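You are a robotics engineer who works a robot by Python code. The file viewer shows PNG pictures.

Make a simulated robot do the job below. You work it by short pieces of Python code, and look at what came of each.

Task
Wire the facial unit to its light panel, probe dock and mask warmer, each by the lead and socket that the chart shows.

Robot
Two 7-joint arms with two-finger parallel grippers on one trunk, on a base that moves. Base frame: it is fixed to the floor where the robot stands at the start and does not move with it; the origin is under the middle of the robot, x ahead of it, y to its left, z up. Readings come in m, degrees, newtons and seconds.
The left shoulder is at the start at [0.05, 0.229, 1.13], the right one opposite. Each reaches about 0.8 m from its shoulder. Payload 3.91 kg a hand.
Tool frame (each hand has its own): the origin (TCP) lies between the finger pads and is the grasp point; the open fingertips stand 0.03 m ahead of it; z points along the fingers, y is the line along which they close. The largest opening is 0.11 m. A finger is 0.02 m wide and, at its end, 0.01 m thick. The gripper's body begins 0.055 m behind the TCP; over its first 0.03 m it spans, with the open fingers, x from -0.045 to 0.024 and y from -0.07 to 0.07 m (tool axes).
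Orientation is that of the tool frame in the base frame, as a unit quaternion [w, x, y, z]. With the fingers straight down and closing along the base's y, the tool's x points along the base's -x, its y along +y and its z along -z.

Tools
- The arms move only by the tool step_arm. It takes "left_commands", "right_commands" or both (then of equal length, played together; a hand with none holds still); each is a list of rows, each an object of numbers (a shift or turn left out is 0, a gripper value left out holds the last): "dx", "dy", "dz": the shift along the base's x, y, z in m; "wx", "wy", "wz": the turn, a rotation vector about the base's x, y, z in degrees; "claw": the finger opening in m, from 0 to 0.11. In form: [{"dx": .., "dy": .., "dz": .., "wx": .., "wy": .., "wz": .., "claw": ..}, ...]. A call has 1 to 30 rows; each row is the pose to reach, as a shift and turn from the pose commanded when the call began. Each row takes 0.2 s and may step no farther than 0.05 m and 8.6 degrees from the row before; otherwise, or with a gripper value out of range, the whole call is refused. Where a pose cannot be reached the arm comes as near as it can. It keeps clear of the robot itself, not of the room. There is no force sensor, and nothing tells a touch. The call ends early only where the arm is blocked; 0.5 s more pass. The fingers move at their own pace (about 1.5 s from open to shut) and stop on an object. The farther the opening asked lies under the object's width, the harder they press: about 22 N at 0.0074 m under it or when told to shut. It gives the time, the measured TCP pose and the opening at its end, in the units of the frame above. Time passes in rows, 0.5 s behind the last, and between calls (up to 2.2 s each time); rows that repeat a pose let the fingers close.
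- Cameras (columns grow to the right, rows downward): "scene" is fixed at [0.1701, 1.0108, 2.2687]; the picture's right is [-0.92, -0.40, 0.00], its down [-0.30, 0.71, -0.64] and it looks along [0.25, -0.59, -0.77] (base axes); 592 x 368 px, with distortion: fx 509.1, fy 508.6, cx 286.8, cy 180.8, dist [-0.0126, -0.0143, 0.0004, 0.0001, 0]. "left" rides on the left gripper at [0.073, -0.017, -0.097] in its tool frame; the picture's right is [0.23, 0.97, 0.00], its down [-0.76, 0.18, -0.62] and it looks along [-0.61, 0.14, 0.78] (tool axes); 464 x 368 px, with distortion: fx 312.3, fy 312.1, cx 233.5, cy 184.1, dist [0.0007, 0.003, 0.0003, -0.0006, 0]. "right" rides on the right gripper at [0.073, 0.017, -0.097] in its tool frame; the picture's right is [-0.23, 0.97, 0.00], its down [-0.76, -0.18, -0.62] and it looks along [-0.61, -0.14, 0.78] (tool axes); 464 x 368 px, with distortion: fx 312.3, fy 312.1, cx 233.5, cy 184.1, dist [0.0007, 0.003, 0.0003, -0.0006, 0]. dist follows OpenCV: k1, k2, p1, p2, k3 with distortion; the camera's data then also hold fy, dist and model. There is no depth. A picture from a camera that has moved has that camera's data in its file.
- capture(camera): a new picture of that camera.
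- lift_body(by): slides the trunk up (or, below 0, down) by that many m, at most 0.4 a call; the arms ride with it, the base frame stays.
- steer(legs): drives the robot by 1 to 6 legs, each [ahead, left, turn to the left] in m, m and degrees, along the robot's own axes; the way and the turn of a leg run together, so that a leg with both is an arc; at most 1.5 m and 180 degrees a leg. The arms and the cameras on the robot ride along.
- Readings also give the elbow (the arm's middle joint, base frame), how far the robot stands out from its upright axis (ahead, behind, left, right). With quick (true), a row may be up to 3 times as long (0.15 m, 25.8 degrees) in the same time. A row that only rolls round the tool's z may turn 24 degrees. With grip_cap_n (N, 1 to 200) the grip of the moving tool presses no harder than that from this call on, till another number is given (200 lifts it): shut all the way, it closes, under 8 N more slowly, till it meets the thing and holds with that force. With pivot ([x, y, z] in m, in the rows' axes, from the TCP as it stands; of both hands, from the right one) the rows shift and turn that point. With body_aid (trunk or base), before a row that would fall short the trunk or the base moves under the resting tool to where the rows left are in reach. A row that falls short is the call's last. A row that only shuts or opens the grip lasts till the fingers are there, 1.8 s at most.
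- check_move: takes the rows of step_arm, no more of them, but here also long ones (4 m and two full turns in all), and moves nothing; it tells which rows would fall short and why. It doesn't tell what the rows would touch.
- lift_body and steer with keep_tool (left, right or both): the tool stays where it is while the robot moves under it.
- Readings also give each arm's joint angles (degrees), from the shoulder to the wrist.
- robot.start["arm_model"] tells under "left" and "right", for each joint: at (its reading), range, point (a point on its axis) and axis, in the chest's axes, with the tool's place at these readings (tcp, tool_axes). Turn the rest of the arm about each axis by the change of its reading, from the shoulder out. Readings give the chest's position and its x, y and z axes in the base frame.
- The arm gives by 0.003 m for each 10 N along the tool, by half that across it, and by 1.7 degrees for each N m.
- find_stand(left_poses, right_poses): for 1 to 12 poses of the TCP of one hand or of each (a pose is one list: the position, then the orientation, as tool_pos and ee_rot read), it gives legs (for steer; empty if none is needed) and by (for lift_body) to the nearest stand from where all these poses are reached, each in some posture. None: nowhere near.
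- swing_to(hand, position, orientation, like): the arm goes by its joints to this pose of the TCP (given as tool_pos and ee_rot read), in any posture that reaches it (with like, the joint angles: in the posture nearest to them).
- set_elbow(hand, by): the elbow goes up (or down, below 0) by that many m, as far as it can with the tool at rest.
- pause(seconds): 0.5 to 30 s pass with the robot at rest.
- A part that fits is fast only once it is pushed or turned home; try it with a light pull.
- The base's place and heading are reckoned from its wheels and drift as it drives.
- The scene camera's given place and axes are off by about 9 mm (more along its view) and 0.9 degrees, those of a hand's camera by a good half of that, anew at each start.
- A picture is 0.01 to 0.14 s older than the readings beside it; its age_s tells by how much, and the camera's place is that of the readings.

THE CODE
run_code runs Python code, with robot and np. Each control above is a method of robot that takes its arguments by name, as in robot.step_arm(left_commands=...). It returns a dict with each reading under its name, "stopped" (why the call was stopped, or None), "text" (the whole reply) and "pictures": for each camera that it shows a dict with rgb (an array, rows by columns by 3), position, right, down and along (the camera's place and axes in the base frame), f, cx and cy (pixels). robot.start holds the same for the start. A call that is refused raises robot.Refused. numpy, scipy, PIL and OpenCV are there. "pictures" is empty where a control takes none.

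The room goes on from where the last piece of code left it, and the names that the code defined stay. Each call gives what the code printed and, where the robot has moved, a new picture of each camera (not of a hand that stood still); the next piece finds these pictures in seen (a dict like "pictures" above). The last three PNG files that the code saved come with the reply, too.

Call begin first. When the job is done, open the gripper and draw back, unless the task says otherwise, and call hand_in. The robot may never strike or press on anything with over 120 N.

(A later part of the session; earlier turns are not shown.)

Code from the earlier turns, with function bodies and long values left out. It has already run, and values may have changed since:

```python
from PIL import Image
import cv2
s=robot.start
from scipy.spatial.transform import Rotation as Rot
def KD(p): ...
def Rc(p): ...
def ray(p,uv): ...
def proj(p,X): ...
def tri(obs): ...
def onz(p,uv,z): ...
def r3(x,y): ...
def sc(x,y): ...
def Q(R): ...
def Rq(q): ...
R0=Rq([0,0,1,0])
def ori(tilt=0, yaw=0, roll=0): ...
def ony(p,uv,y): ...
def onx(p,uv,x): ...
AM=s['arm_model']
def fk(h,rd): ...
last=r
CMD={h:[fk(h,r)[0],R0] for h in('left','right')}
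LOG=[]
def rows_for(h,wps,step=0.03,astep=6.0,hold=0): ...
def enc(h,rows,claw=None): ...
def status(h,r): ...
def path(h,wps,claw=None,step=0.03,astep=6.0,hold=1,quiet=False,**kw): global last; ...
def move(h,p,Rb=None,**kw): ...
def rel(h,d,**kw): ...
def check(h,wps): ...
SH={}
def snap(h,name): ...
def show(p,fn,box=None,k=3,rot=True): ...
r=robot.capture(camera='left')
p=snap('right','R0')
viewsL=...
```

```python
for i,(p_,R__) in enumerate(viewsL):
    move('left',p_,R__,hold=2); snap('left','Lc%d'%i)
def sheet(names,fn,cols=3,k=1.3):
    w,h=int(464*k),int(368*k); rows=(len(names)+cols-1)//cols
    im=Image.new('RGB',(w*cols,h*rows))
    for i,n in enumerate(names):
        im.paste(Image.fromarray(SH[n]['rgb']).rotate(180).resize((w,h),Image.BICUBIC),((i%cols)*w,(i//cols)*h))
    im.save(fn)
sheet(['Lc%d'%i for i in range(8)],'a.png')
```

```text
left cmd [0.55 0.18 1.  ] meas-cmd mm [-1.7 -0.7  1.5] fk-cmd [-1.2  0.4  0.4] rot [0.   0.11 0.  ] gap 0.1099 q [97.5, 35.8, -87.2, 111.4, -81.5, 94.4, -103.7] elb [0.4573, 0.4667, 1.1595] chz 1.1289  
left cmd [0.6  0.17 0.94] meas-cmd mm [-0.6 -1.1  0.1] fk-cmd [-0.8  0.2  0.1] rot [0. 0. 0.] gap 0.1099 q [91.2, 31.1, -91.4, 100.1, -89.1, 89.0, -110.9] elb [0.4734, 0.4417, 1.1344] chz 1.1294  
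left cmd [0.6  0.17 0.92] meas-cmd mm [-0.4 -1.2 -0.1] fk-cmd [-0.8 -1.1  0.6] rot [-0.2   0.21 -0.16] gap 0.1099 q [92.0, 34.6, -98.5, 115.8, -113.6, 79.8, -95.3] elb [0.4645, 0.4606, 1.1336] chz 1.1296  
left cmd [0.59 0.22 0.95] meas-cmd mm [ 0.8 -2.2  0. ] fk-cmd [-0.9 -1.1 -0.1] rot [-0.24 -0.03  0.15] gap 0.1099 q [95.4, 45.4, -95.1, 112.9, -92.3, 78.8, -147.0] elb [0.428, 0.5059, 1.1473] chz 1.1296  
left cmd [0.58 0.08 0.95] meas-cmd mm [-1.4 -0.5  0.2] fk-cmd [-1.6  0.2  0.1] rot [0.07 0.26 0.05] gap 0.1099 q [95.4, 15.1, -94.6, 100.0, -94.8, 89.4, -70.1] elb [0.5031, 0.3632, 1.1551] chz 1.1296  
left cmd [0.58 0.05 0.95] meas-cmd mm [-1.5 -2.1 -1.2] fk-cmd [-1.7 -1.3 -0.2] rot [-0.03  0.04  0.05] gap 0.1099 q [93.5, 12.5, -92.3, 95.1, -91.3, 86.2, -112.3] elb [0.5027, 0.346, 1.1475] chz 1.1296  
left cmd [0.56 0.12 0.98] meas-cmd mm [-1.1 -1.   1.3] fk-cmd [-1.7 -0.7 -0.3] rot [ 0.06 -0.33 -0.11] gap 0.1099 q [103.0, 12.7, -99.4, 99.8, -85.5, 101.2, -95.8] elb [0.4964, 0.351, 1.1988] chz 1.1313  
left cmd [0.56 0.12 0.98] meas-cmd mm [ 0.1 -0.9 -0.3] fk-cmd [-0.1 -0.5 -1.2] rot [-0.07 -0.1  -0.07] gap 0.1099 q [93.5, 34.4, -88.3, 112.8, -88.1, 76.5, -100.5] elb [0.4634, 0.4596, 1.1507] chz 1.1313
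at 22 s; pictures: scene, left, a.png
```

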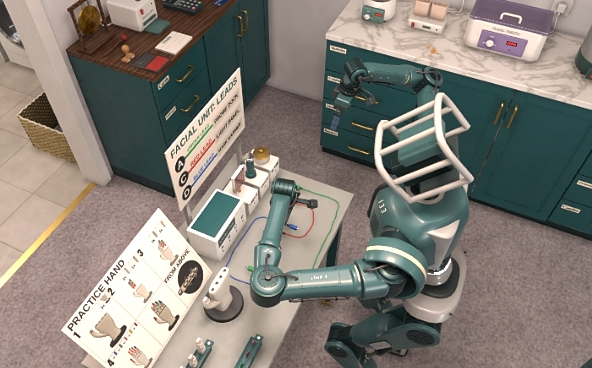

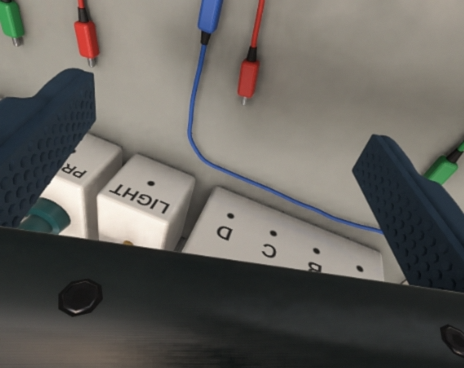

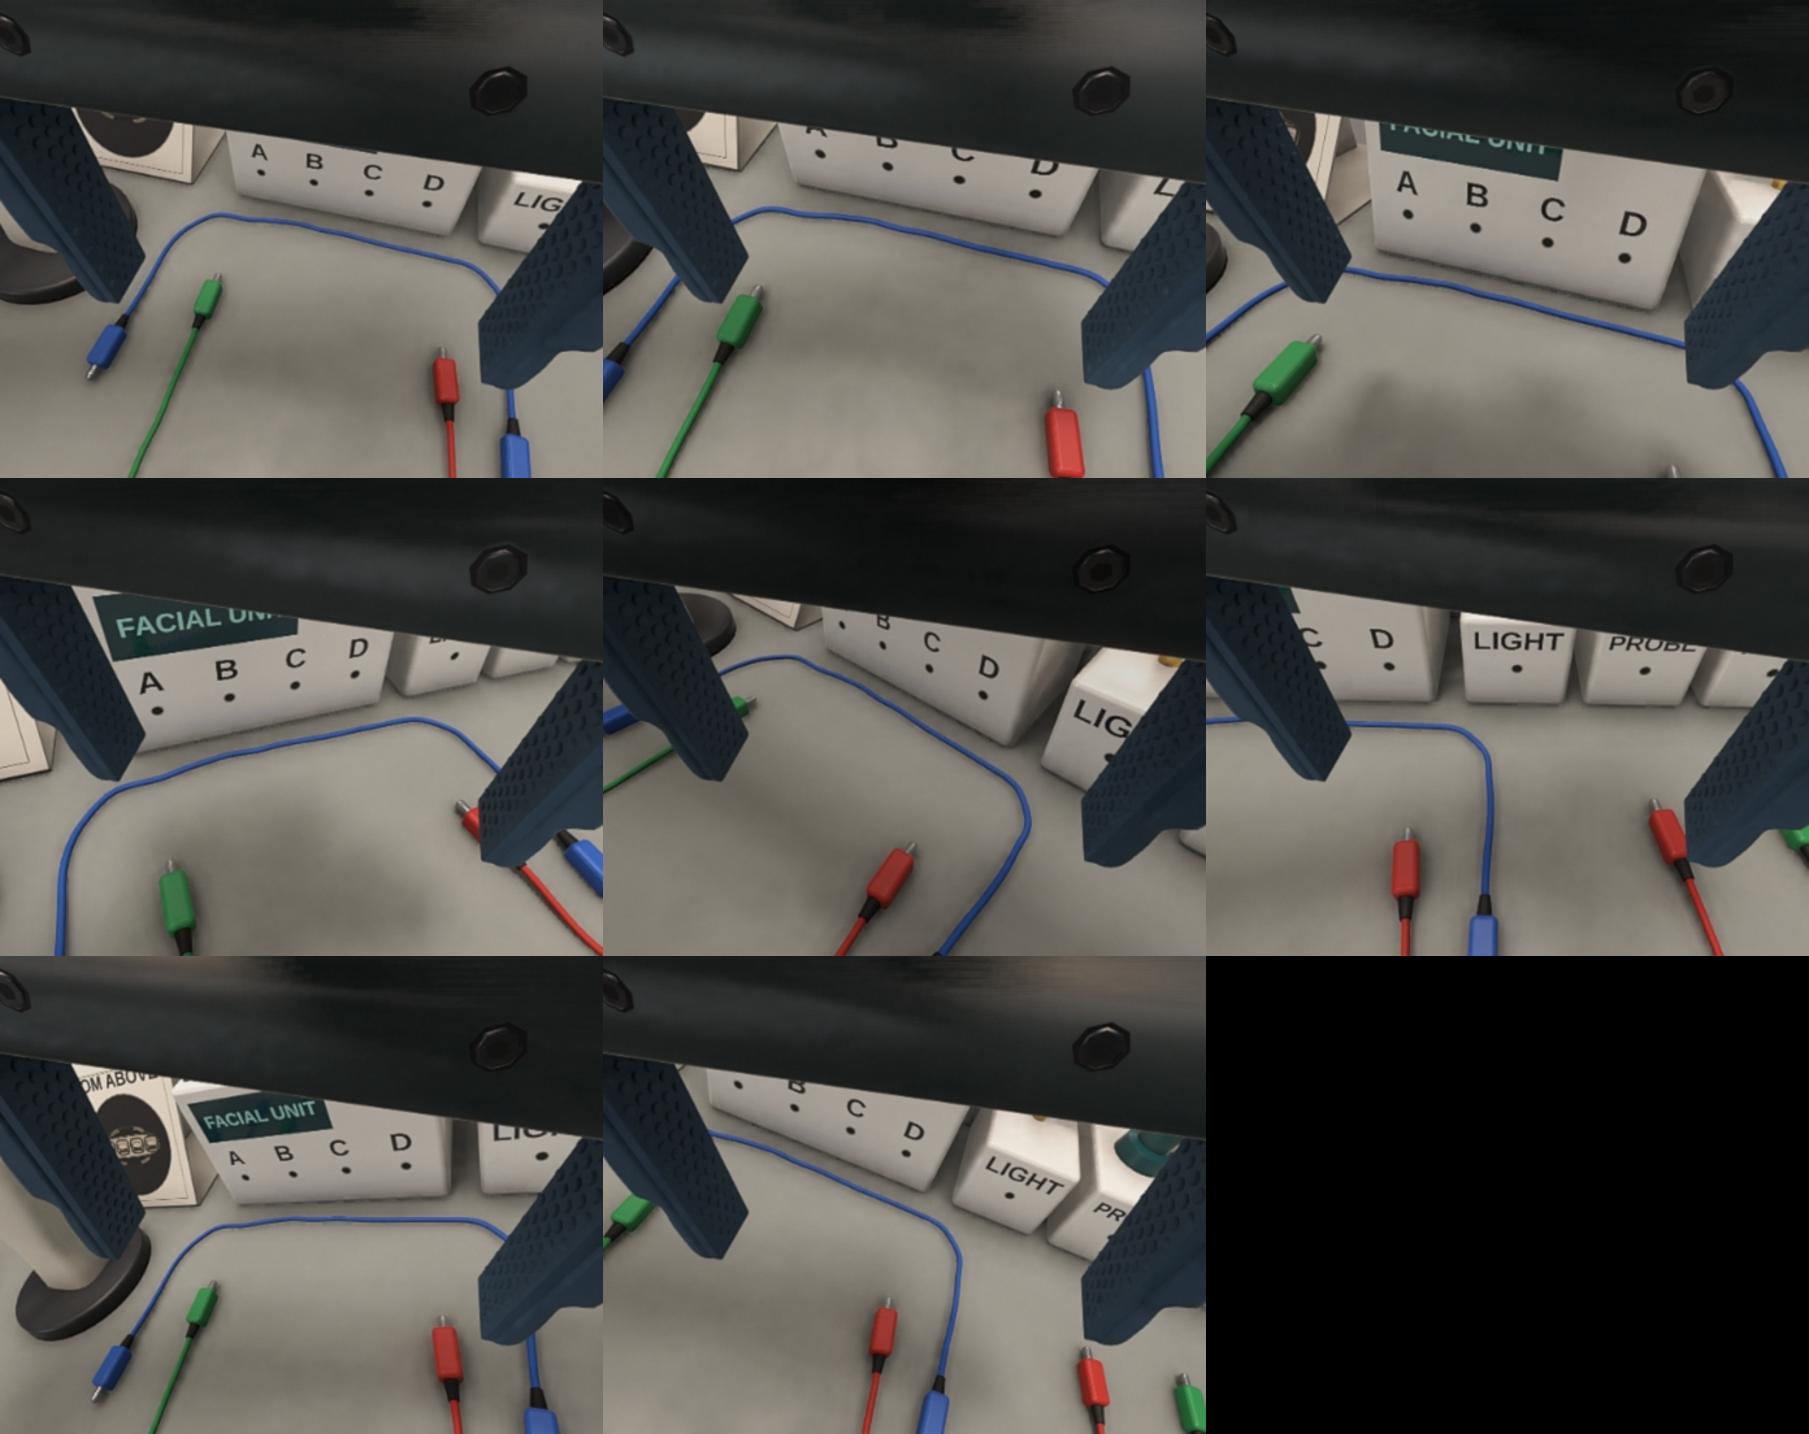

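```python
path('left',[([0.52,0.25,1.08],ori(10,0)),([0.50,0.40,1.10],ori(10,0))])
viewsR=[([0.55,-0.06,1.00],ori(0,0)),([0.60,-0.05,0.94],ori(0,0)),([0.60,-0.05,0.92],ori(22,0)),([0.59,-0.10,0.95],ori(10,35)),([0.58,0.03,0.95],ori(10,-25)),([0.58,0.08,0.95],ori(5,15)),([0.56,0.0,0.98],ori(5,0,-20)),([0.56,-0.02,0.98],ori(5,0,15))]
check('right',viewsR)
for i,(p_,R__) in enumerate(viewsR):
    move('right',p_,R__,hold=2); snap('right','Rc%d'%i)
sheet(['Rc%d'%i for i in range(8)],'a.png')
```

```text
left cmd [0.5 0.4 1.1] meas-cmd mm [-1.4 -1.  -0.8] fk-cmd [-1.6 -1.4 -2.1] rot [-0.12 -0.1   0.1 ] gap 0.1099 q [108.4, 77.7, -77.5, 123.5, -76.8, 106.0, -132.0] elb [0.277, 0.5966, 1.1655] chz 1.1316  
every row is in reach
right cmd [ 0.55 -0.06  1.  ] meas-cmd mm [ 1.2 -0.3 -1.1] fk-cmd [ 3.  -1.4 -1.6] rot [-0.23 -0.11  0.  ] gap 0.1097 q [101.0, 39.8, -92.1, 112.6, -80.5, 91.4, -107.1] elb [0.4454, -0.3412, 1.1815] chz 1.1309  
right cmd [ 0.6  -0.05  0.94] meas-cmd mm [-0.4 -2.3 -0.4] fk-cmd [ 0.7 -2.3  0. ] rot [-0.11  0.    0.  ] gap 0.1097 q [94.2, 34.8, -95.5, 101.8, -87.5, 86.3, -113.2] elb [0.4616, -0.3181, 1.149] chz 1.1309  
right cmd [ 0.6  -0.05  0.92] meas-cmd mm [ 0.7 -1.   0.1] fk-cmd [ 0.4  1.  -0.6] rot [ 0.02 -0.37 -0.11] gap 0.1097 q [94.0, 38.9, -101.4, 117.9, -113.8, 77.1, -96.7] elb [0.4505, -0.3406, 1.1453] chz 1.1305  
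right cmd [ 0.59 -0.1   0.95] meas-cmd mm [-1.9 -1.1  0.6] fk-cmd [ 0.   1.3 -0.3] rot [0.03 0.14 0.17] gap 0.1097 q [97.7, 49.2, -98.1, 113.6, -91.0, 77.2, -150.5] elb [0.4147, -0.3801, 1.1579] chz 1.1305  
right cmd [0.58 0.03 0.95] meas-cmd mm [-1.6 -1.   0.6] fk-cmd [-0.8 -0.6 -1.2] rot [-0.01  0.01 -0.06] gap 0.1097 q [99.2, 20.6, -98.7, 104.4, -92.6, 86.0, -71.3] elb [0.4882, -0.2486, 1.1723] chz 1.1272  
right cmd [0.58 0.08 0.95] meas-cmd mm [ 0.2 -1.3 -0.2] fk-cmd [ 1.5 -0.5 -1. ] rot [0.25 0.06 0.2 ] gap 0.1097 q [96.4, 14.8, -95.9, 96.8, -88.8, 82.9, -113.3] elb [0.4999, -0.2187, 1.1628] chz 1.1302  
right cmd [0.56 0.   0.98] meas-cmd mm [ 0.2 -1.8  0.8] fk-cmd [ 1.3 -1.   0.4] rot [ 0.06  0.08 -0.19] gap 0.1097 q [104.5, 16.9, -100.8, 102.7, -84.9, 99.9, -97.3] elb [0.4897, -0.23, 1.2021] chz 1.1302  
right cmd [ 0.56 -0.02  0.98] meas-cmd mm [ 1.5 -2.3 -0.7] fk-cmd [ 1.1 -1.3 -0.9] rot [ 0.08  0.04 -0.14] gap 0.1097 q [96.5, 42.4, -91.4, 115.7, -84.8, 74.7, -105.9] elb [0.4384, -0.3507, 1.1587] chz 1.1297
at 40 s; pictures: scene, right, left, a.png
```

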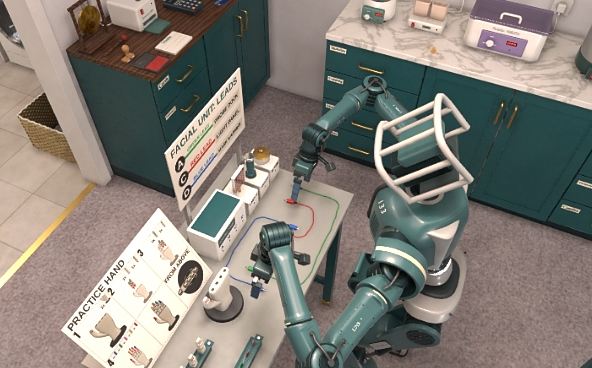

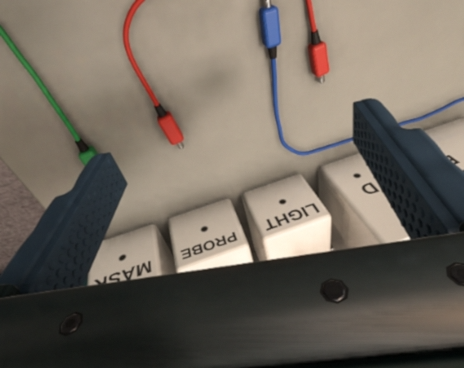

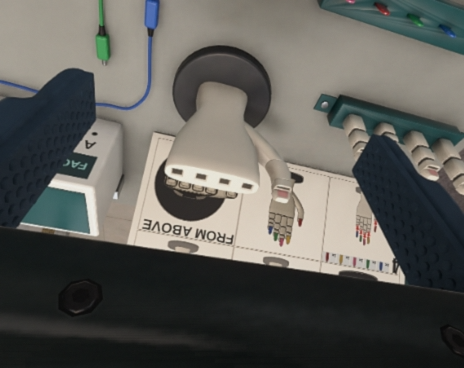

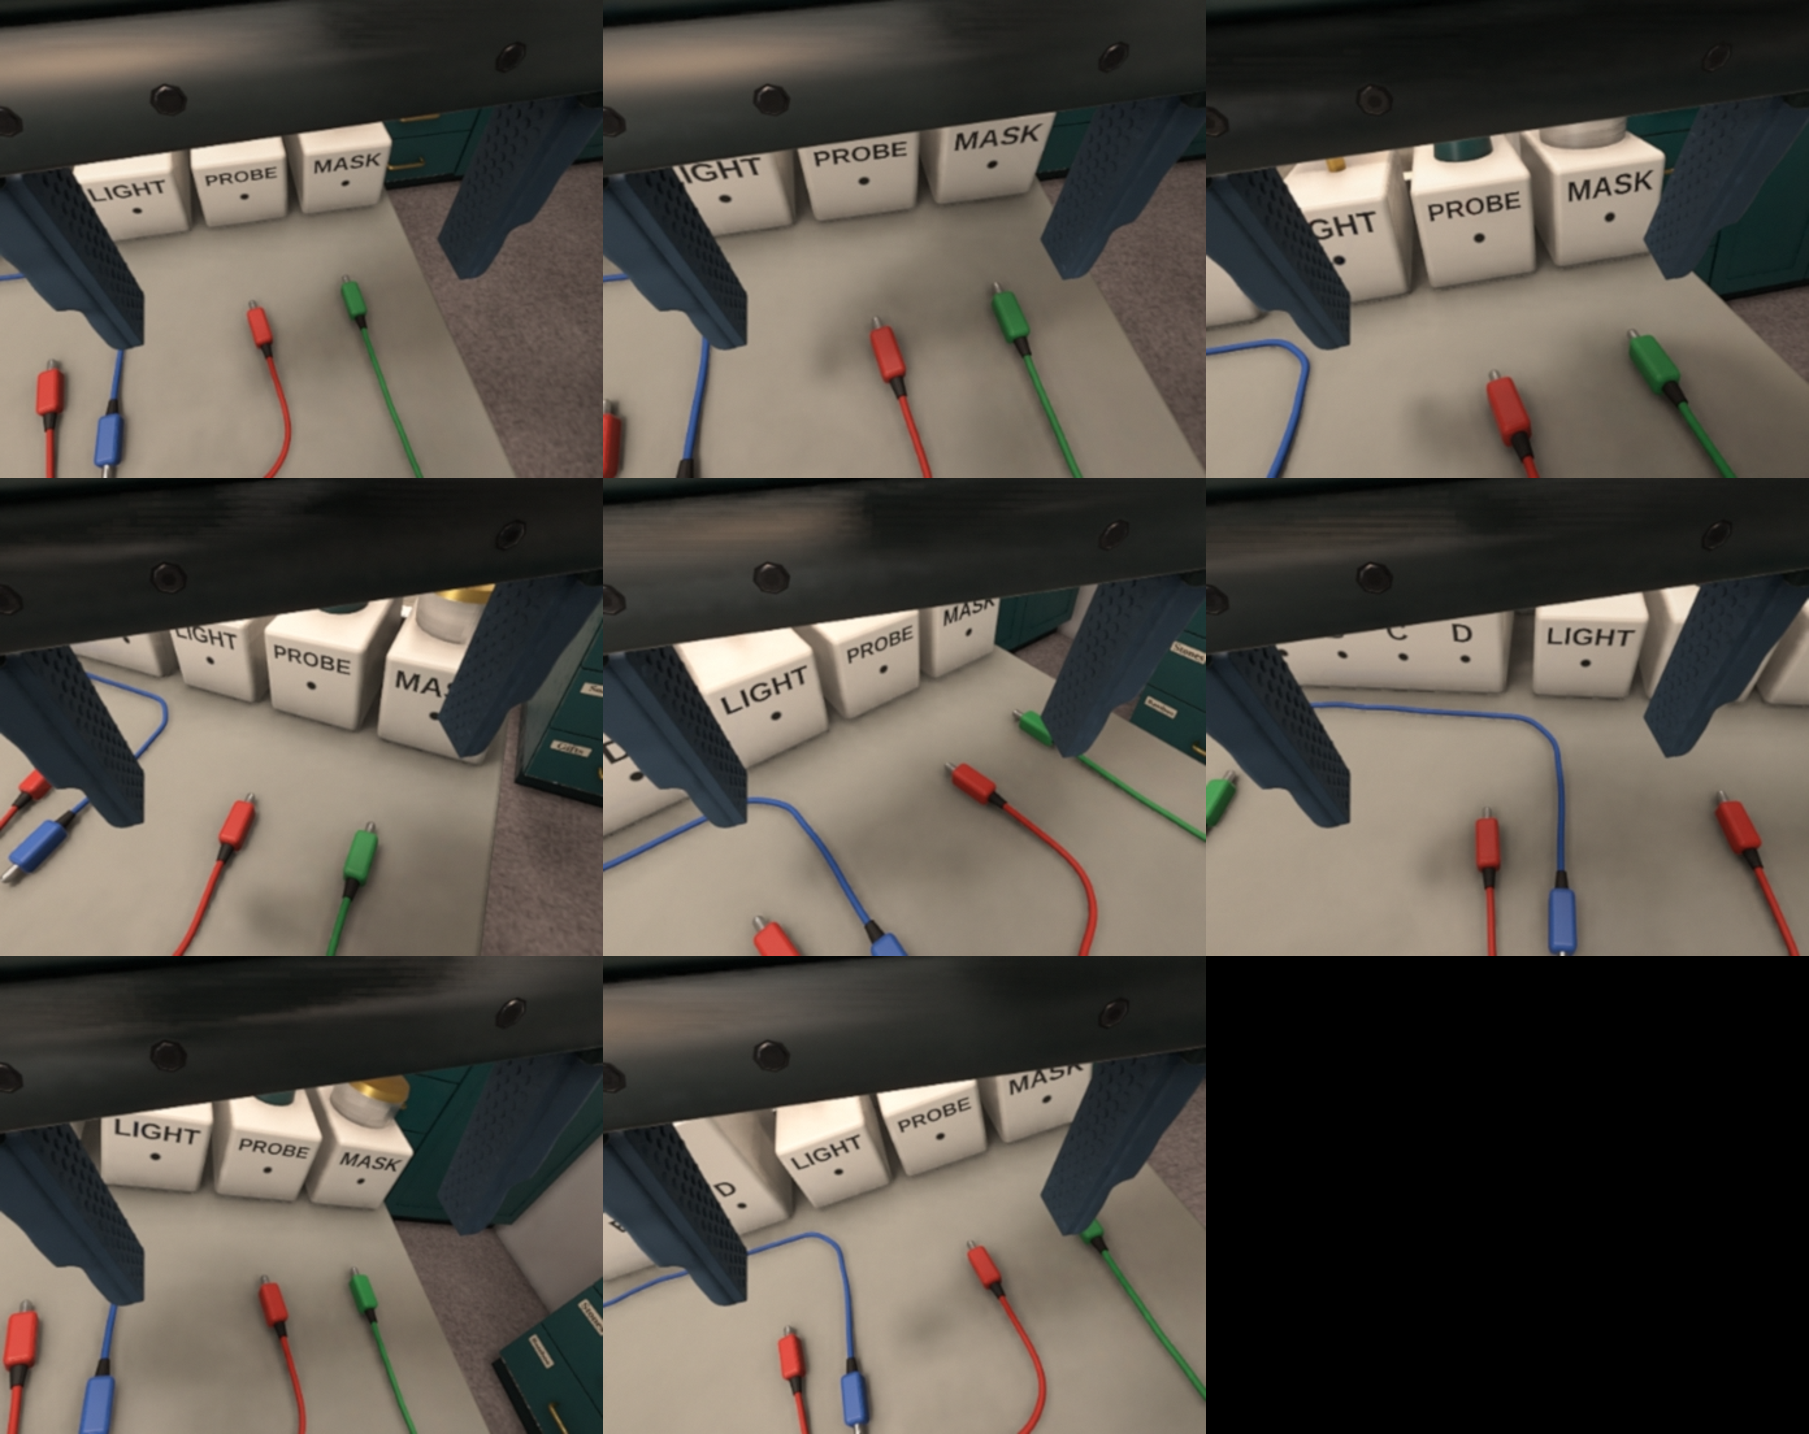

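```python
from scipy.optimize import least_squares
from scipy import ndimage as ndi
def sh2uv(i,x,y):
    x-= (i%3)*603; y-=(i//3)*478
    return np.array([463.5-x/1.3,367.5-y/1.3])
def hole(p,uv,r=7):
    g=p['rgb'].astype(float).mean(2)
    uv=np.array(uv,float)
    for it in range(3):
        yy,xx=np.mgrid[:g.shape[0],:g.shape[1]]
        d=np.hypot(xx-uv[0],yy-uv[1]); bg=np.median(g[(d>r)&(d<r+2)]); mn=g[d<r].min()
        w=np.clip(((bg-g)/(bg-mn)-0.25)/0.5,0,1)*(d<r)
        uv=np.array([(w*xx).sum(),(w*yy).sum()])/w.sum()
    return uv,w.sum()
man={'Lc0':dict(A=(261,173),B=(314,182),C=(369,193),D=(427,204)),
'Lc1':dict(A=(820,154),B=(887,166),C=(959,180),D=(1035,194)),
'Lc2':dict(A=(1408,214),B=(1475,228),C=(1547,242),D=(1624,258)),
'Lc3':dict(A=(157,710),B=(229,697),C=(295,685),D=(355,674),LI=(454,656)),
'Lc4':dict(A=(842,625),B=(882,645),C=(929,668),D=(983,695)),
'Lc5':dict(D=(1389,666),LI=(1517,668),PR=(1644,671)),
'Lc6':dict(A=(245,1177),B=(293,1174),C=(346,1170),D=(406,1166),LI=(542,1156)),
'Lc7':dict(A=(738,1084),B=(795,1107),C=(851,1130),D=(906,1153),LI=(1009,1195)),
'Rc0':dict(LI=(137,211),PR=(244,197),MA=(345,183)),
'Rc1':dict(LI=(725,199),PR=(864,181),MA=(992,164)),
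'Rc2':dict(PR=(1479,238),MA=(1609,217)),
'Rc3':dict(LI=(210,660),PR=(311,686)),
'Rc4':dict(LI=(776,716),PR=(883,669),MA=(968,632)),
'Rc5':dict(B=(1342,654),C=(1403,657),D=(1465,659),LI=(1585,663)),
'Rc6':dict(LI=(155,1157),PR=(267,1170),MA=(361,1181)),
'Rc7':dict(D=(742,1205),LI=(838,1172),PR=(940,1136),MA=(1047,1099))}
OBS=[]
for n,d in man.items():
    for k,(x,y) in d.items():
        uv0=sh2uv(int(n[2]),x,y); uv,a=hole(SH[n],uv0); OBS.append((n,k,uv,0.25))
        if np.linalg.norm(uv-uv0)>1.5: print(n,k,uv,uv0,a)
def cmask(p,c):
    a=p['rgb'].astype(float); R,G,B=a[...,0],a[...,1],a[...,2]; t=R+G+B+20
    if c=='r': return (R-G)/t>0.17
    if c=='g': return (G-R)/t>0.10
    if c=='b': return ((B-R)/t>0.14)&(B>85)
def blob(p,c,uv,k=7):
    m=cmask(p,c); m=ndi.binary_fill_holes(m); m=cv2.morphologyEx(m.astype(np.uint8),cv2.MORPH_OPEN,cv2.getStructuringElement(cv2.MORPH_ELLIPSE,(k,k)))
    lab,n=ndi.label(m); l=lab[int(round(uv[1])),int(round(uv[0]))]
    if l==0: return None
    yy,xx=np.nonzero(lab==l); return np.array([xx.mean(),yy.mean()]),lab==l
manp={'Lc0':dict(g1=(208,299),r1=(446,381),b1=(107,346)),'Lc1':dict(g1=(740,319)),'Lc2':dict(g1=(1285,370)),'Lc3':dict(g1=(177,900)),'Lc4':dict(r1=(890,876)),
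'Lc5':dict(r1=(1406,868),r2=(1668,835)),'Lc6':dict(g1=(203,1307),r1=(447,1353),b1=(113,1366)),'Lc7':dict(r1=(884,1330),r2=(1094,1382)),
'Rc0':dict(r1=(50,391),b2=(109,439),r2=(260,327),g2=(353,299)),'Rc1':dict(r2=(887,352),g2=(1011,315)),'Rc2':dict(r2=(1508,405),g2=(1654,362)),
'Rc3':dict(b2=(36,845),r2=(237,824),g2=(361,856)),'Rc4':dict(r2=(973,782)),'Rc5':dict(r1=(1488,843),b2=(1562,920),r2=(1738,826)),'Rc6':dict(r1=(21,1339),r2=(273,1304),g2=(363,1295)),'Rc7':dict(r1=(791,1357),b2=(854,1397),r2=(984,1266))}
for n,d in manp.items():
    for k,(x,y) in d.items():
        uv0=sh2uv(int(n[2]),x,y); b=blob(SH[n],k[0],uv0)
        if b is None or np.linalg.norm(b[0]-uv0)>2.5: print('bad',n,k,uv0,b and b[0]); continue
        OBS.append((n,k,b[0],0.8))
# nominal mounts from the readings
NOM={}
for h,n in (('left','Lc0'),('right','Rc0')):
    ps=[];Rs=[]
    for m,p in SH.items():
        if p.get('hand')==h:
            Rt=Rq(p['rd'][h+'_ee_rot']); ps.append(Rt.inv().apply(p['position']-np.array(p['rd'][h+'_tool_pos']))); Rs.append(Rt.inv()*Rot.from_matrix(Rc(p)))
    print(h,np.mean(ps,0),np.std(ps,0)); NOM[h]=(np.mean(ps,0),Rot.concatenate(Rs).mean()); print(NOM[h][1].as_matrix().T)
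```

```text
bad Lc6 b1 [376.5769  52.1154] [380.0177  51.7493]
bad Rc2 r2 [231.1923  55.9615] [231.1483  52.2511]
left [ 0.0729 -0.0178 -0.0977] [0.0007 0.0007 0.0011]
[[ 0.2285  0.9736  0.0001]
 [-0.7614  0.1788 -0.6232]
 [-0.6067  0.1423  0.7821]]
right [ 0.0731  0.0166 -0.097 ] [0.0009 0.0012 0.0009]
[[-0.2276  0.9738 -0.0007]
 [-0.761  -0.1784 -0.6237]
 [-0.6075 -0.1414  0.7817]]
at 40 s; pictures: none, as the robot has not moved
```

```python
OFF={}
for h in('left','right'):
    dp=np.array([np.array(l[3][h+'_tool_pos'])-l[1] for l in LOG if l[0]==h]); dr=np.array([(Rq(l[3][h+'_ee_rot'])*l[2].inv()).as_rotvec() for l in LOG if l[0]==h])
    OFF[h]=dp.mean(0); print(h,dp.mean(0),dp.std(0),np.degrees(dr.mean(0)),np.degrees(dr.std(0)))
def campose(h,tp,tR,mount):
    return tp+tR.apply(mount[0]), tR*mount[1]
def pproj(p,cp,cR,X):
    K,D=KD(p); c=cR.inv().apply(np.atleast_2d(X)-cp); x=c[:,0]/c[:,2]; y=c[:,1]/c[:,2]; r2=x*x+y*y
    f=1+D[0]*r2+D[1]*r2*r2
    xd=x*f+2*D[2]*x*y+D[3]*(r2+2*x*x); yd=y*f+D[2]*(r2+2*y*y)+2*D[3]*x*y
    return np.stack([K[0,0]*xd+K[0,2],K[1,1]*yd+K[1,2]],1)
def BA(OBS,sp=0.0005,sr=0.08):
    views=sorted({o[0] for o in OBS}); pts=sorted({o[1] for o in OBS})
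    X0=np.array([tri([(SH[o[0]],o[2]) for o in OBS if o[1]==k])[0] if sum(o[1]==k for o in OBS)>1 else onz(*[(SH[o[0]],o[2]) for o in OBS if o[1]==k][0],0.81) for k in pts])
    byv={v:[o for o in OBS if o[0]==v] for v in views}
    def unpack(x):
        M={h:(NOM[h][0]+x[6*i:6*i+3],Rot.from_rotvec(x[6*i+3:6*i+6])*NOM[h][1]) for i,h in enumerate(('left','right'))}
        V=x[12:12+6*len(views)].reshape(-1,6); X=x[12+6*len(views):].reshape(-1,3); return M,V,X
    def res(x,raw=False):
        M,V,X=unpack(x); out=[]
        for j,v in enumerate(views):
            p=SH[v];h=p['hand']; tp=p['cmd'][0]+OFF[h]+V[j,:3]; tR=Rot.from_rotvec(V[j,3:])*p['cmd'][1]
            cp,cR=campose(h,tp,tR,M[h]); os_=byv[v]
            e=pproj(p,cp,cR,X[[pts.index(o[1]) for o in os_]])-np.array([o[2] for o in os_])
            if raw: print(v,{o[1]:np.round(ee,1).tolist() for o,ee in zip(os_,e)},np.round(V[j,:3]*1e3,1),np.round(np.degrees(V[j,3:]),2))
            out.append((e/np.array([o[3] for o in os_])[:,None]).ravel())
        out.append((V[:,:3]/sp).ravel()); out.append((V[:,3:]/np.radians(sr)).ravel())
        out.append(x[[0,1,2,6,7,8]]/0.004); out.append(x[[3,4,5,9,10,11]]/np.radians(0.5))
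        return np.concatenate(out)
    x0=np.concatenate([np.zeros(12+6*len(views)),X0.ravel()])
    sol=least_squares(res,x0,x_scale=1e-3,loss='soft_l1')
    M,V,X=unpack(sol.x); res(sol.x,True)
    cov=np.linalg.inv(sol.jac.T@sol.jac); sd=np.sqrt(np.diag(cov))
    print('cost',2*sol.cost,len(sol.fun)-len(x0))
    for i,h in enumerate(M): print(h,sol.x[6*i:6*i+3]*1e3,np.degrees(sol.x[6*i+3:6*i+6]),'sd',sd[6*i:6*i+3]*1e3,np.degrees(sd[6*i+3:6*i+6]))
    for k,x_,s_ in zip(pts,X,sd[12+6*len(views):].reshape(-1,3)): print(k,x_,s_*1e3)
    return M,dict(zip(pts,X)),dict(zip(views,V))
MOUNT,PT,VD=BA(OBS)
```

```text
left [-0.0008 -0.0012  0.    ] [0.0008 0.0005 0.0008] [-0.0325  0.0157  0.0083] [0.1293 0.1635 0.0908]
right [ 0.0001 -0.0016  0.    ] [0.0012 0.0008 0.0006] [ 0.0113 -0.0004  0.0454] [0.1189 0.142  0.1748]
Lc0 {'A': [0.1, -0.0], 'B': [-0.0, -0.1], 'C': [-0.0, -0.1], 'D': [-0.1, 0.0], 'g1': [0.2, -0.3], 'r1': [-0.4, 0.2], 'b1': [0.0, 0.0]} [-1.  -0.3 -0.3] [-0.03  0.07  0.  ]
Lc1 {'A': [0.0, -0.1], 'B': [0.1, -0.0], 'C': [0.0, 0.1], 'D': [-0.0, 0.1], 'g1': [-0.0, 0.2]} [0.2 0.5 0.5] [-0.   -0.03  0.04]
Lc2 {'A': [-0.0, -0.1], 'B': [-0.0, -0.1], 'C': [-0.0, -0.0], 'D': [-0.0, 0.1], 'g1': [-0.1, 0.3]} [ 0.1 -1.1 -0.4] [-0.04  0.02 -0.02]
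Lc3 {'A': [-0.0, 0.0], 'B': [-0.0, -0.0], 'C': [0.0, 0.0], 'D': [0.0, -0.0], 'LI': [0.1, 0.1], 'g1': [-0.1, -0.3]} [0.3 0.  0.1] [-0.02 -0.02  0.03]
Lc4 {'A': [-0.0, 0.0], 'B': [-0.0, 0.0], 'C': [0.0, -0.1], 'D': [0.1, -0.1], 'r1': [0.0, 0.2]} [-0.4  0.2 -0.6] [0.   0.05 0.01]
Lc5 {'D': [-0.0, -0.0], 'LI': [0.0, 0.0], 'PR': [0.1, -0.1], 'r1': [0.1, 0.1], 'r2': [-0.5, -0.1]} [-0.1  0.  -0.2] [ 0.01  0.02 -0.  ]
Lc6 {'A': [0.1, 0.1], 'B': [0.0, 0.2], 'C': [0.0, 0.1], 'D': [0.0, -0.1], 'LI': [-0.0, -0.1], 'g1': [-0.1, -0.1], 'r1': [-0.1, -0.5]} [-0.   0.1  1.4] [ 0.08 -0.05 -0.03]
Lc7 {'A': [-0.1, 0.0], 'B': [-0.0, 0.0], 'C': [0.0, 0.0], 'D': [0.1, 0.0], 'LI': [-0.1, -0.0], 'r1': [0.3, 0.0], 'r2': [0.0, 0.3]} [ 1.  -0.3  0.4] [-0.01 -0.06 -0.04]
Rc0 {'LI': [-0.2, -0.0], 'PR': [0.0, 0.1], 'MA': [0.1, 0.1], 'r1': [-0.5, 0.2], 'b2': [-0.0, 0.0], 'r2': [0.1, -0.4], 'g2': [0.3, 0.0]} [ 2.1 -0.6 -0. ] [-0.07 -0.04 -0.02]
Rc1 {'LI': [-0.0, -0.1], 'PR': [-0.0, 0.0], 'MA': [-0.0, 0.2], 'r2': [0.2, -0.2], 'g2': [-0.1, 0.1]} [ 0.2 -0.8  0.3] [-0.06 -0.02 -0.  ]
Rc2 {'PR': [0.0, 0.1], 'MA': [-0.1, -0.1], 'g2': [0.1, 0.0]} [-0.  0.  0.] [ 0.02 -0.   -0.01]
Rc3 {'LI': [0.2, -0.0], 'PR': [-0.0, 0.0], 'b2': [-0.0, -0.4], 'r2': [-0.3, 0.1], 'g2': [-0.0, -0.2]} [-0.8  0.2 -0.1] [-0.    0.01  0.08]
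Rc4 {'LI': [0.1, -0.1], 'PR': [-0.0, -0.0], 'MA': [-0.0, 0.1], 'r2': [-0.2, -0.1]} [-0.6  0.4 -0.3] [-0.    0.03  0.01]
Rc5 {'B': [0.0, -0.0], 'C': [0.0, -0.0], 'D': [0.0, -0.1], 'LI': [0.0, 0.0], 'r1': [-0.4, -0.1], 'b2': [-0.2, 0.5], 'r2': [0.1, 0.8]} [ 0.2  0.4 -0.2] [-0.01  0.01  0.1 ]
Rc6 {'LI': [-0.0, 0.3], 'PR': [-0.0, -0.0], 'MA': [0.0, -0.2], 'r1': [0.6, 0.1], 'r2': [0.1, 0.1], 'g2': [-0.2, -0.1]} [0.1 0.1 0.6] [ 0.05 -0.03 -0.05]
Rc7 {'D': [-0.0, 0.1], 'LI': [-0.0, 0.0], 'PR': [-0.1, -0.0], 'MA': [0.1, -0.1], 'r1': [0.1, -0.1], 'b2': [0.3, -0.3], 'r2': [-0.1, -0.3]} [-0.2  0.2 -0.2] [ 0.06  0.03 -0.03]
cost 72.55867414605686 143
left [-14.6561   2.3301  14.1644] [-0.306  -0.2851 -0.0243] sd [0.9909 1.1631 1.1366] [0.1855 0.1703 0.1774]
right [-0.845   3.1478  3.1673] [-0.0638  0.1453 -0.2657] sd [1.0645 1.2329 1.1975] [0.1883 0.1895 0.1839]
A [0.7278 0.2519 0.8568] [0.9398 0.9684 1.1725]
B [0.7261 0.207  0.8567] [0.8204 0.9161 1.089 ]
C [0.7242 0.1622 0.8566] [0.7369 0.8799 1.0352]
D [0.7224 0.1175 0.8566] [0.6814 0.8499 0.9911]
LI [0.7191 0.0335 0.8565] [0.711  0.8325 0.9762]
MA [ 0.7134 -0.1358  0.8557] [1.0724 1.0788 1.2238]
PR [ 0.7162 -0.051   0.8561] [0.7876 0.8844 1.0369]
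b1 [0.5728 0.319  0.8237] [26951305.2591 50791426.0762 84560872.3322]
b2 [0.5601 0.0563 0.8296] [0.8269 0.9651 1.4667]
g1 [0.6201 0.2625 0.8271] [0.9872 1.0609 1.5892]
g2 [ 0.6196 -0.1161  0.8272] [0.9954 1.0585 1.5157]
r1 [0.5984 0.0945 0.8274] [0.8162 0.8558 1.4508]
r2 [ 0.6136 -0.0441  0.8269] [0.7951 0.9113 1.2551]
at 40 s; pictures: none, as the robot has not moved
```

```python
def fix(p,dv=None):
    h=p['hand']; q=dict(p); tp=p['cmd'][0]+OFF[h]; tR=p['cmd'][1]
    if dv is not None: tp=tp+dv[:3]; tR=Rot.from_rotvec(dv[3:])*tR
    cp,cR=campose(h,tp,tR,MOUNT[h]); m=cR.as_matrix()
    q.update(position=cp,right=m[:,0],down=m[:,1],along=m[:,2],tp=tp,tR=tR); return q
def toolcam(p):
    h=p['hand']; q=dict(p); m=MOUNT[h][1].as_matrix(); q.update(position=MOUNT[h][0],right=m[:,0],down=m[:,1],along=m[:,2]); return q
C={n:fix(SH[n],VD.get(n)) for n in SH}
from PIL import ImageDraw
def zoom(p,c=None,w=60,k=8,marks=(),lines=(),gamma=1.0,grid=False):
    H,W=p['rgb'].shape[:2]
    if c is None: box=(0,0,W,H)
    else:
        wx,wy=(w,w) if np.isscalar(w) else w
        box=(int(c[0]-wx),int(c[1]-wy),int(c[0]-wx)+2*wx,int(c[1]-wy)+2*wy)
    a=(255*(p['rgb']/255.)**gamma).astype(np.uint8)
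    im=Image.fromarray(a).crop(box); im=im.resize((im.width*k,im.height*k),Image.BICUBIC).rotate(180); d=ImageDraw.Draw(im)
    f=lambda uv:((box[2]-0.5-uv[0])*k,(box[3]-0.5-uv[1])*k)
    for uv in marks:
        x,y=f(uv); d.line([x-5,y,x+5,y],fill=(255,255,0)); d.line([x,y-5,x,y+5],fill=(255,255,0))
    for ln in lines: d.line([f(u) for u in ln],fill=(0,255,255))
    if grid:
        for u in range((box[0]//10+1)*10,box[2],10): x,_=f((u,0)); d.line([x,0,x,8],fill=(255,255,0)); d.text((x+2,8),str(u),fill=(255,255,0))
        for v in range((box[1]//10+1)*10,box[3],10): _,y=f((0,v)); d.line([0,y,8,y],fill=(255,255,0)); d.text((10,y-5),str(v),fill=(255,255,0))
    return im
def cat(ims,fn,cols=None):
    cols=cols or len(ims); w=max(i.width for i in ims);h=max(i.height for i in ims); im=Image.new('RGB',(w*cols,h*((len(ims)+cols-1)//cols)))
    for i,a in enumerate(ims): im.paste(a,((i%cols)*w,(i//cols)*h))
    im.save(fn)
def fingerlines(p,gap,ztip=0.03):
    t=toolcam(p); return [proj(t,np.array([[0.01,s*gap/2,0],[0.01,s*gap/2,ztip],[-0.01,s*gap/2,ztip],[-0.01,s*gap/2,0]])) for s in(1,-1)]
cat([zoom(SH[n],k=2,lines=fingerlines(SH[n],0.11),gamma=0.7) for n in('Lc1','Rc1')],'a.png')
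cat([zoom(C[n],proj(C[n],PT[k])[0],w=40,k=6,marks=proj(C[n],PT[k])) for n,k in(('Lc2','g1'),('Lc1','r1'),('Rc3','b2'),('Rc4','r2'),('Lc2','C'),('Rc2','PR'))],'b.png',3)
```

```text
at 40 s; pictures: a.png, b.png
```

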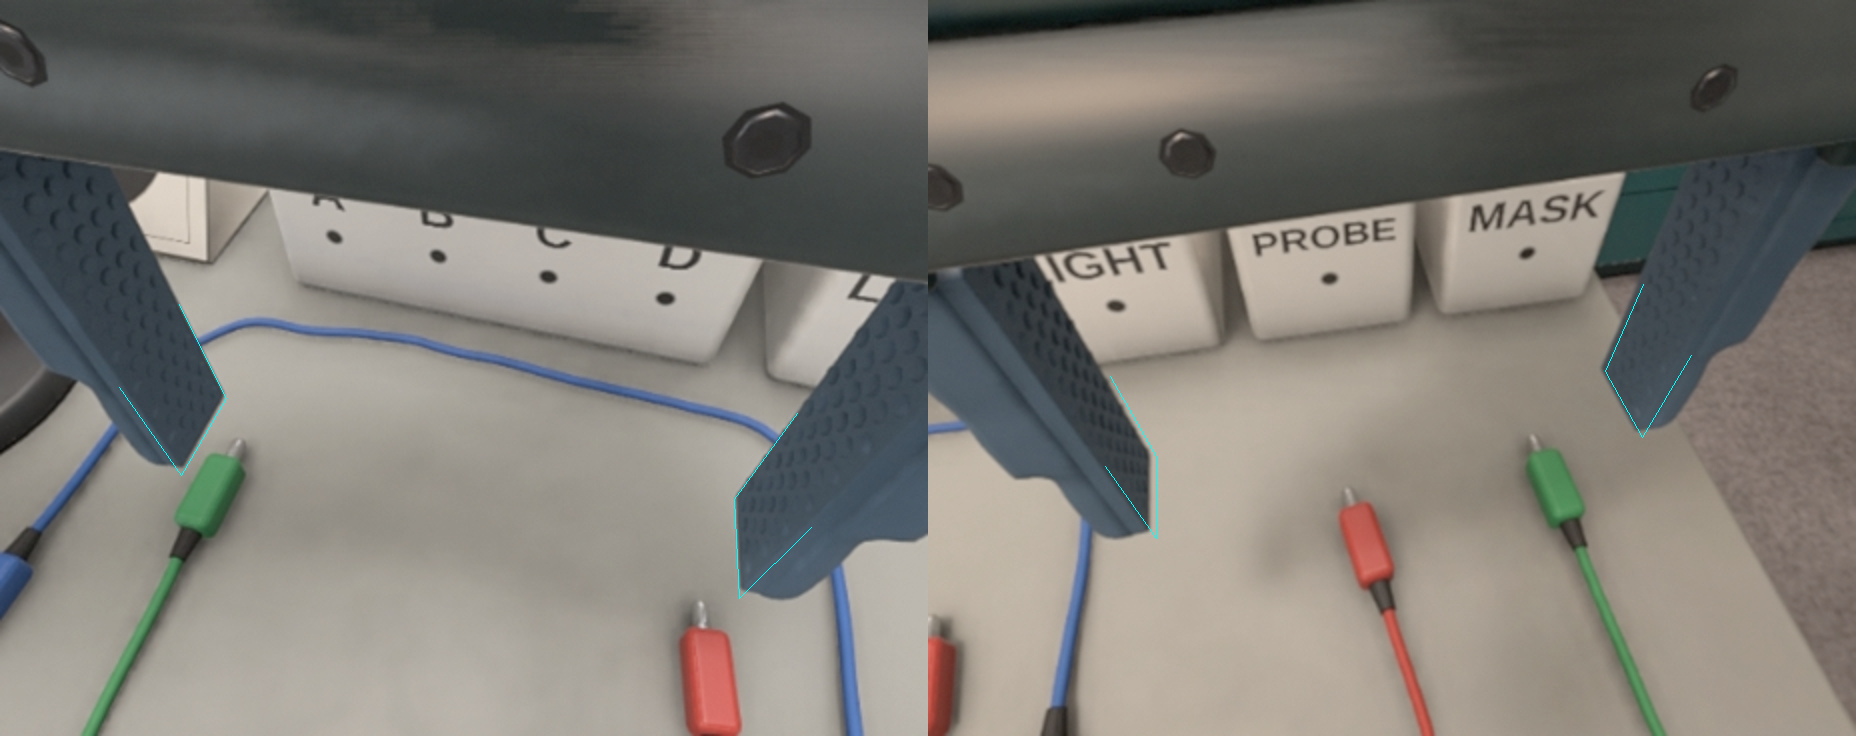

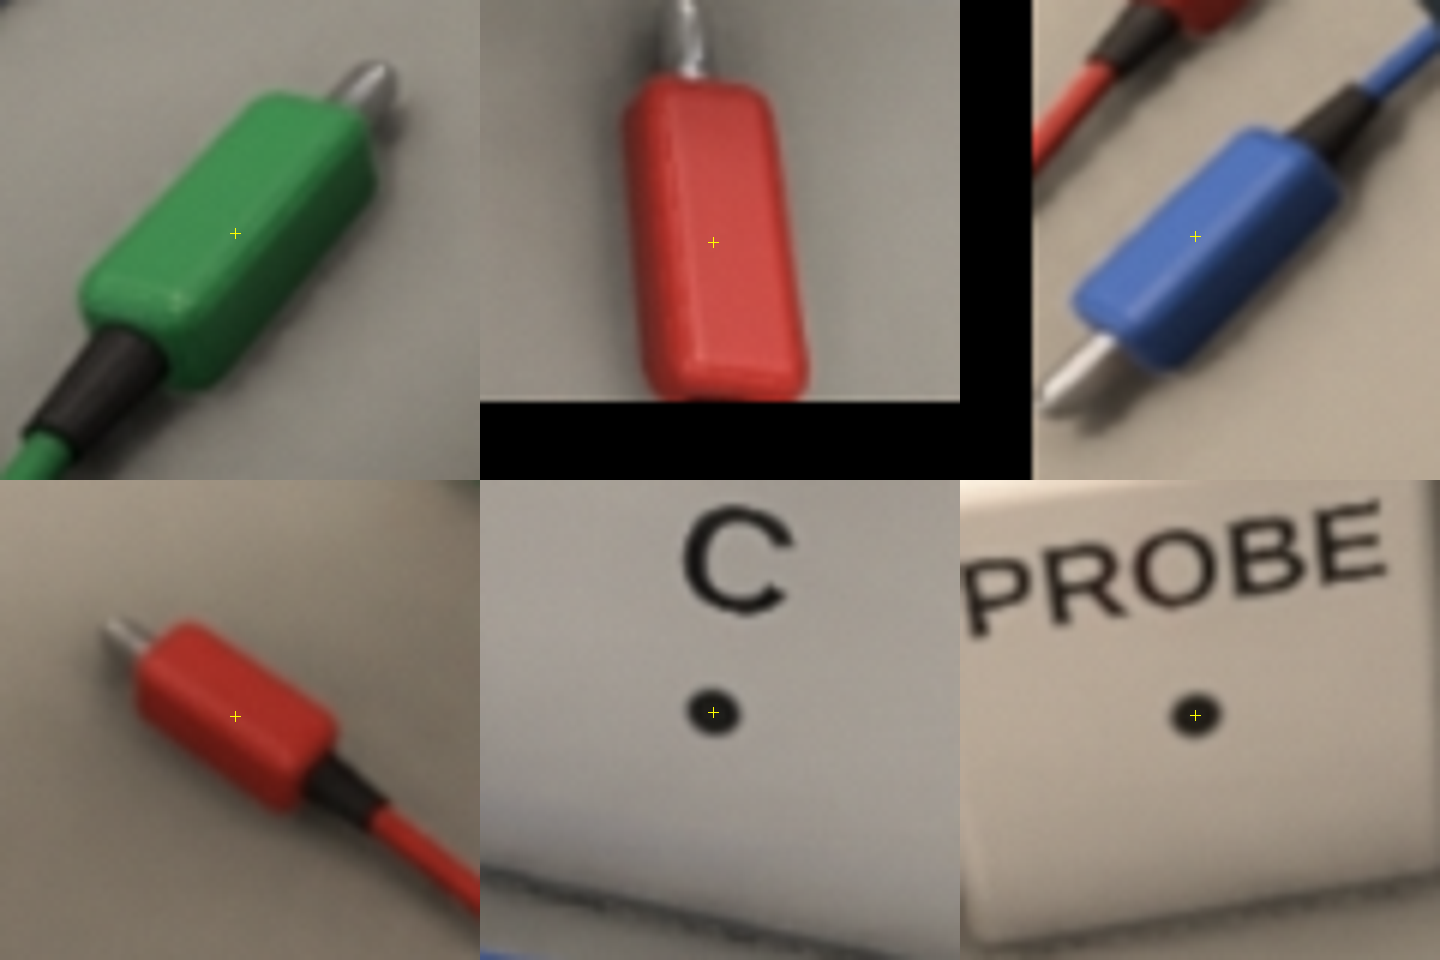

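```python
def chroma(p,c):
    a=p['rgb'].astype(float); R,G,B=a[...,0],a[...,1],a[...,2]
    if c=='r': return R-G
    if c=='g': return G-R
    return B-R
def contour(p,c,uv):
    b=blob(p,c,uv)
    if b is None: return None
    m=b[1]; ch=chroma(p,c); cs,_=cv2.findContours(m.astype(np.uint8),cv2.RETR_EXTERNAL,cv2.CHAIN_APPROX_NONE); cs=cs[0][:,0].astype(float)
    sm=ndi.gaussian_filter(m.astype(float),2); gy,gx=np.gradient(sm); out=[]; lum=p['rgb'].astype(float).mean(2)
    for u,v in cs:
        if u<5 or v<5 or u>458 or v>362: continue
        n=-np.array([gx[int(v),int(u)],gy[int(v),int(u)]]); n/=np.linalg.norm(n)+1e-9
        t=np.arange(-3,4.01,0.25); pr=ndi.map_coordinates(ch,[v+t*n[1],u+t*n[0]],order=1)
        hi=pr[:5].mean(); lo=pr[-4:].mean()
        if hi-lo<15: continue
        th=(hi+lo)/2; j=np.nonzero(pr<th)[0]
        if len(j)==0 or j[0]==0: continue
        j=j[0]; tt=t[j-1]+0.25*(pr[j-1]-th)/(pr[j-1]-pr[j]); out.append([u+tt*n[0],v+tt*n[1]])
    return np.array(out)
def rays(p,uvs):
    K,D=KD(p); n=cv2.undistortPoints(np.array(uvs,float).reshape(-1,1,2),K,D)[:,0]
    d=np.c_[n,np.ones(len(n))]@Rc(p).T; return np.array(p['position'],float),d/np.linalg.norm(d,axis=1)[:,None]
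def raybox(o,d,c,Rb,half,r):
    o=Rb.inv().apply(o-c); d=Rb.inv().apply(d); t0=-(d@o); lo=t0-0.03; hi=t0+0.03; hh=np.array(half)-r
    def f(t):
        q=np.abs(o+d*t[:,None])-hh; return np.linalg.norm(np.maximum(q,0),axis=1)+np.minimum(q.max(1),0)
    for i in range(30):
        a=lo+(hi-lo)*0.382;b=lo+(hi-lo)*0.618; m=f(a)<f(b); hi=np.where(m,b,hi); lo=np.where(m,lo,a)
    return f((lo+hi)/2)-r
CT={}
for n,d in manp.items():
    for k,(x,y) in d.items():
        ct=contour(C[n],k[0],sh2uv(int(n[2]),x,y))
        if ct is not None: CT[n,k]=ct
keys=['g1','r1','r2','g2','b2','b1']; yaw0=dict(g1=0,r1=0,r2=0,g2=0,b2=180,b1=180)
RY={nk:rays(C[nk[0]],ct) for nk,ct in CT.items()}
def res(x):
    out=[]
    for (n,k),(o,d) in RY.items():
        i=keys.index(k); c=np.array([x[5+3*i],x[6+3*i],x[4]]); Rb=Rot.from_euler('z',x[7+3*i]*1000,degrees=True)
        out.append(raybox(o,d,c,Rb,x[:3],x[3])*1e3)
    return np.concatenate(out)
x0=np.concatenate([[0.015,0.007,0.007,0.002,0.827]]+[[PT[k][0],PT[k][1],yaw0[k]/1000] for k in keys])
sol=least_squares(res,x0,loss='cauchy',f_scale=0.3,x_scale=1e-3,diff_step=None)
print(sol.x[:5],np.median(np.abs(sol.fun)))
PLUG={}
for i,k in enumerate(keys): PLUG[k]=(np.array([sol.x[5+3*i],sol.x[6+3*i],sol.x[4]]),sol.x[7+3*i]*1000); print(k,PLUG[k])
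```

```text
[0.013  0.0061 0.006  0.0026 0.8272] 0.2031759769213935
g1 (array([0.6209, 0.2624, 0.8272]), np.float64(-0.291952477284597))
r1 (array([0.5992, 0.0946, 0.8272]), np.float64(5.930343338105358))
r2 (array([ 0.614 , -0.0441,  0.8272]), np.float64(6.28227547415694))
g2 (array([ 0.62  , -0.116 ,  0.8272]), np.float64(-0.07956242168246527))
b2 (array([0.5614, 0.0562, 0.8272]), np.float64(177.86669454318633))
b1 (array([0.5721, 0.3188, 0.8272]), np.float64(177.82537420050494))
at 40 s; pictures: none, as the robot has not moved
```

```python
def pluglines(p,c,Rb,pin=0.012,pr=0.0028):
    h=np.array([0.013,0.0061,0.006]); out=[]
    T=lambda a: proj(p,c+Rb.apply(np.array(a,float)))
    # silhouette of rounded box by hull
    rr=0.0026; sp=np.array([[np.cos(a)*np.cos(b),np.sin(a)*np.cos(b),np.sin(b)] for a in np.linspace(0,6.283,13) for b in np.linspace(-1.57,1.57,7)])
    pts=np.concatenate([np.array([sx,sy,sz])*(h-rr)+rr*sp for sx in(-1,1) for sy in(-1,1) for sz in(-1,1)])
    def hull(uv): hh=cv2.convexHull(uv.astype(np.float32))[:,0]; return np.vstack([hh,hh[:1]])
    out.append(hull(T(pts)))
    a=np.linspace(0,6.283,17); ring=lambda x,r:np.c_[np.full(17,x),r*np.cos(a),r*np.sin(a)]
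    out.append(hull(T(np.vstack([ring(0.013,pr),ring(0.013+pin-0.003,pr),ring(0.013+pin,pr*0.5)]))))
    return out
Rz=lambda a:Rot.from_euler('z',a,degrees=True)
cat([zoom(C[n],proj(C[n],PLUG[k][0]+Rz(PLUG[k][1]).apply([0.008,0,0]))[0],w=40,k=6,lines=pluglines(C[n],PLUG[k][0],Rz(PLUG[k][1]))) for n,k in(('Lc2','g1'),('Lc3','r1'),('Rc3','b2'),('Rc4','r2'),('Lc0','b1'),('Rc2','g2'))],'a.png',3)
def facepl(p,uv):
    o,d=ray(p,uv); n=Rz(-2.1).apply([1,0,0]); return o+d*((PT['D']-o)@n)/(d@n)
print('unit top',facepl(C['L0'],r3(530,703)),facepl(C['L0'],r3(1070,835)),'bottom',facepl(C['L0'],r3(525,966)),facepl(C['L0'],r3(985,1094)))
print('light top',facepl(C['L0'],r3(1112,975)),facepl(C['L0'],r3(1330,1030)))
p=snap('left','Lpark'); C['Lpark']=fix(p)
cat([zoom(C['Lpark'],k=2,grid=True),zoom(C['L0'],k=2,grid=True)],'b.png')
```

```text
unit top [0.7282 0.2765 0.9468] [0.7215 0.0943 0.9445] bottom [0.7281 0.2725 0.8269] [0.7216 0.0949 0.829 ]
light top [0.7206 0.0687 0.8953] [0.7182 0.0032 0.8959]
at 40 s; pictures: a.png, b.png
```

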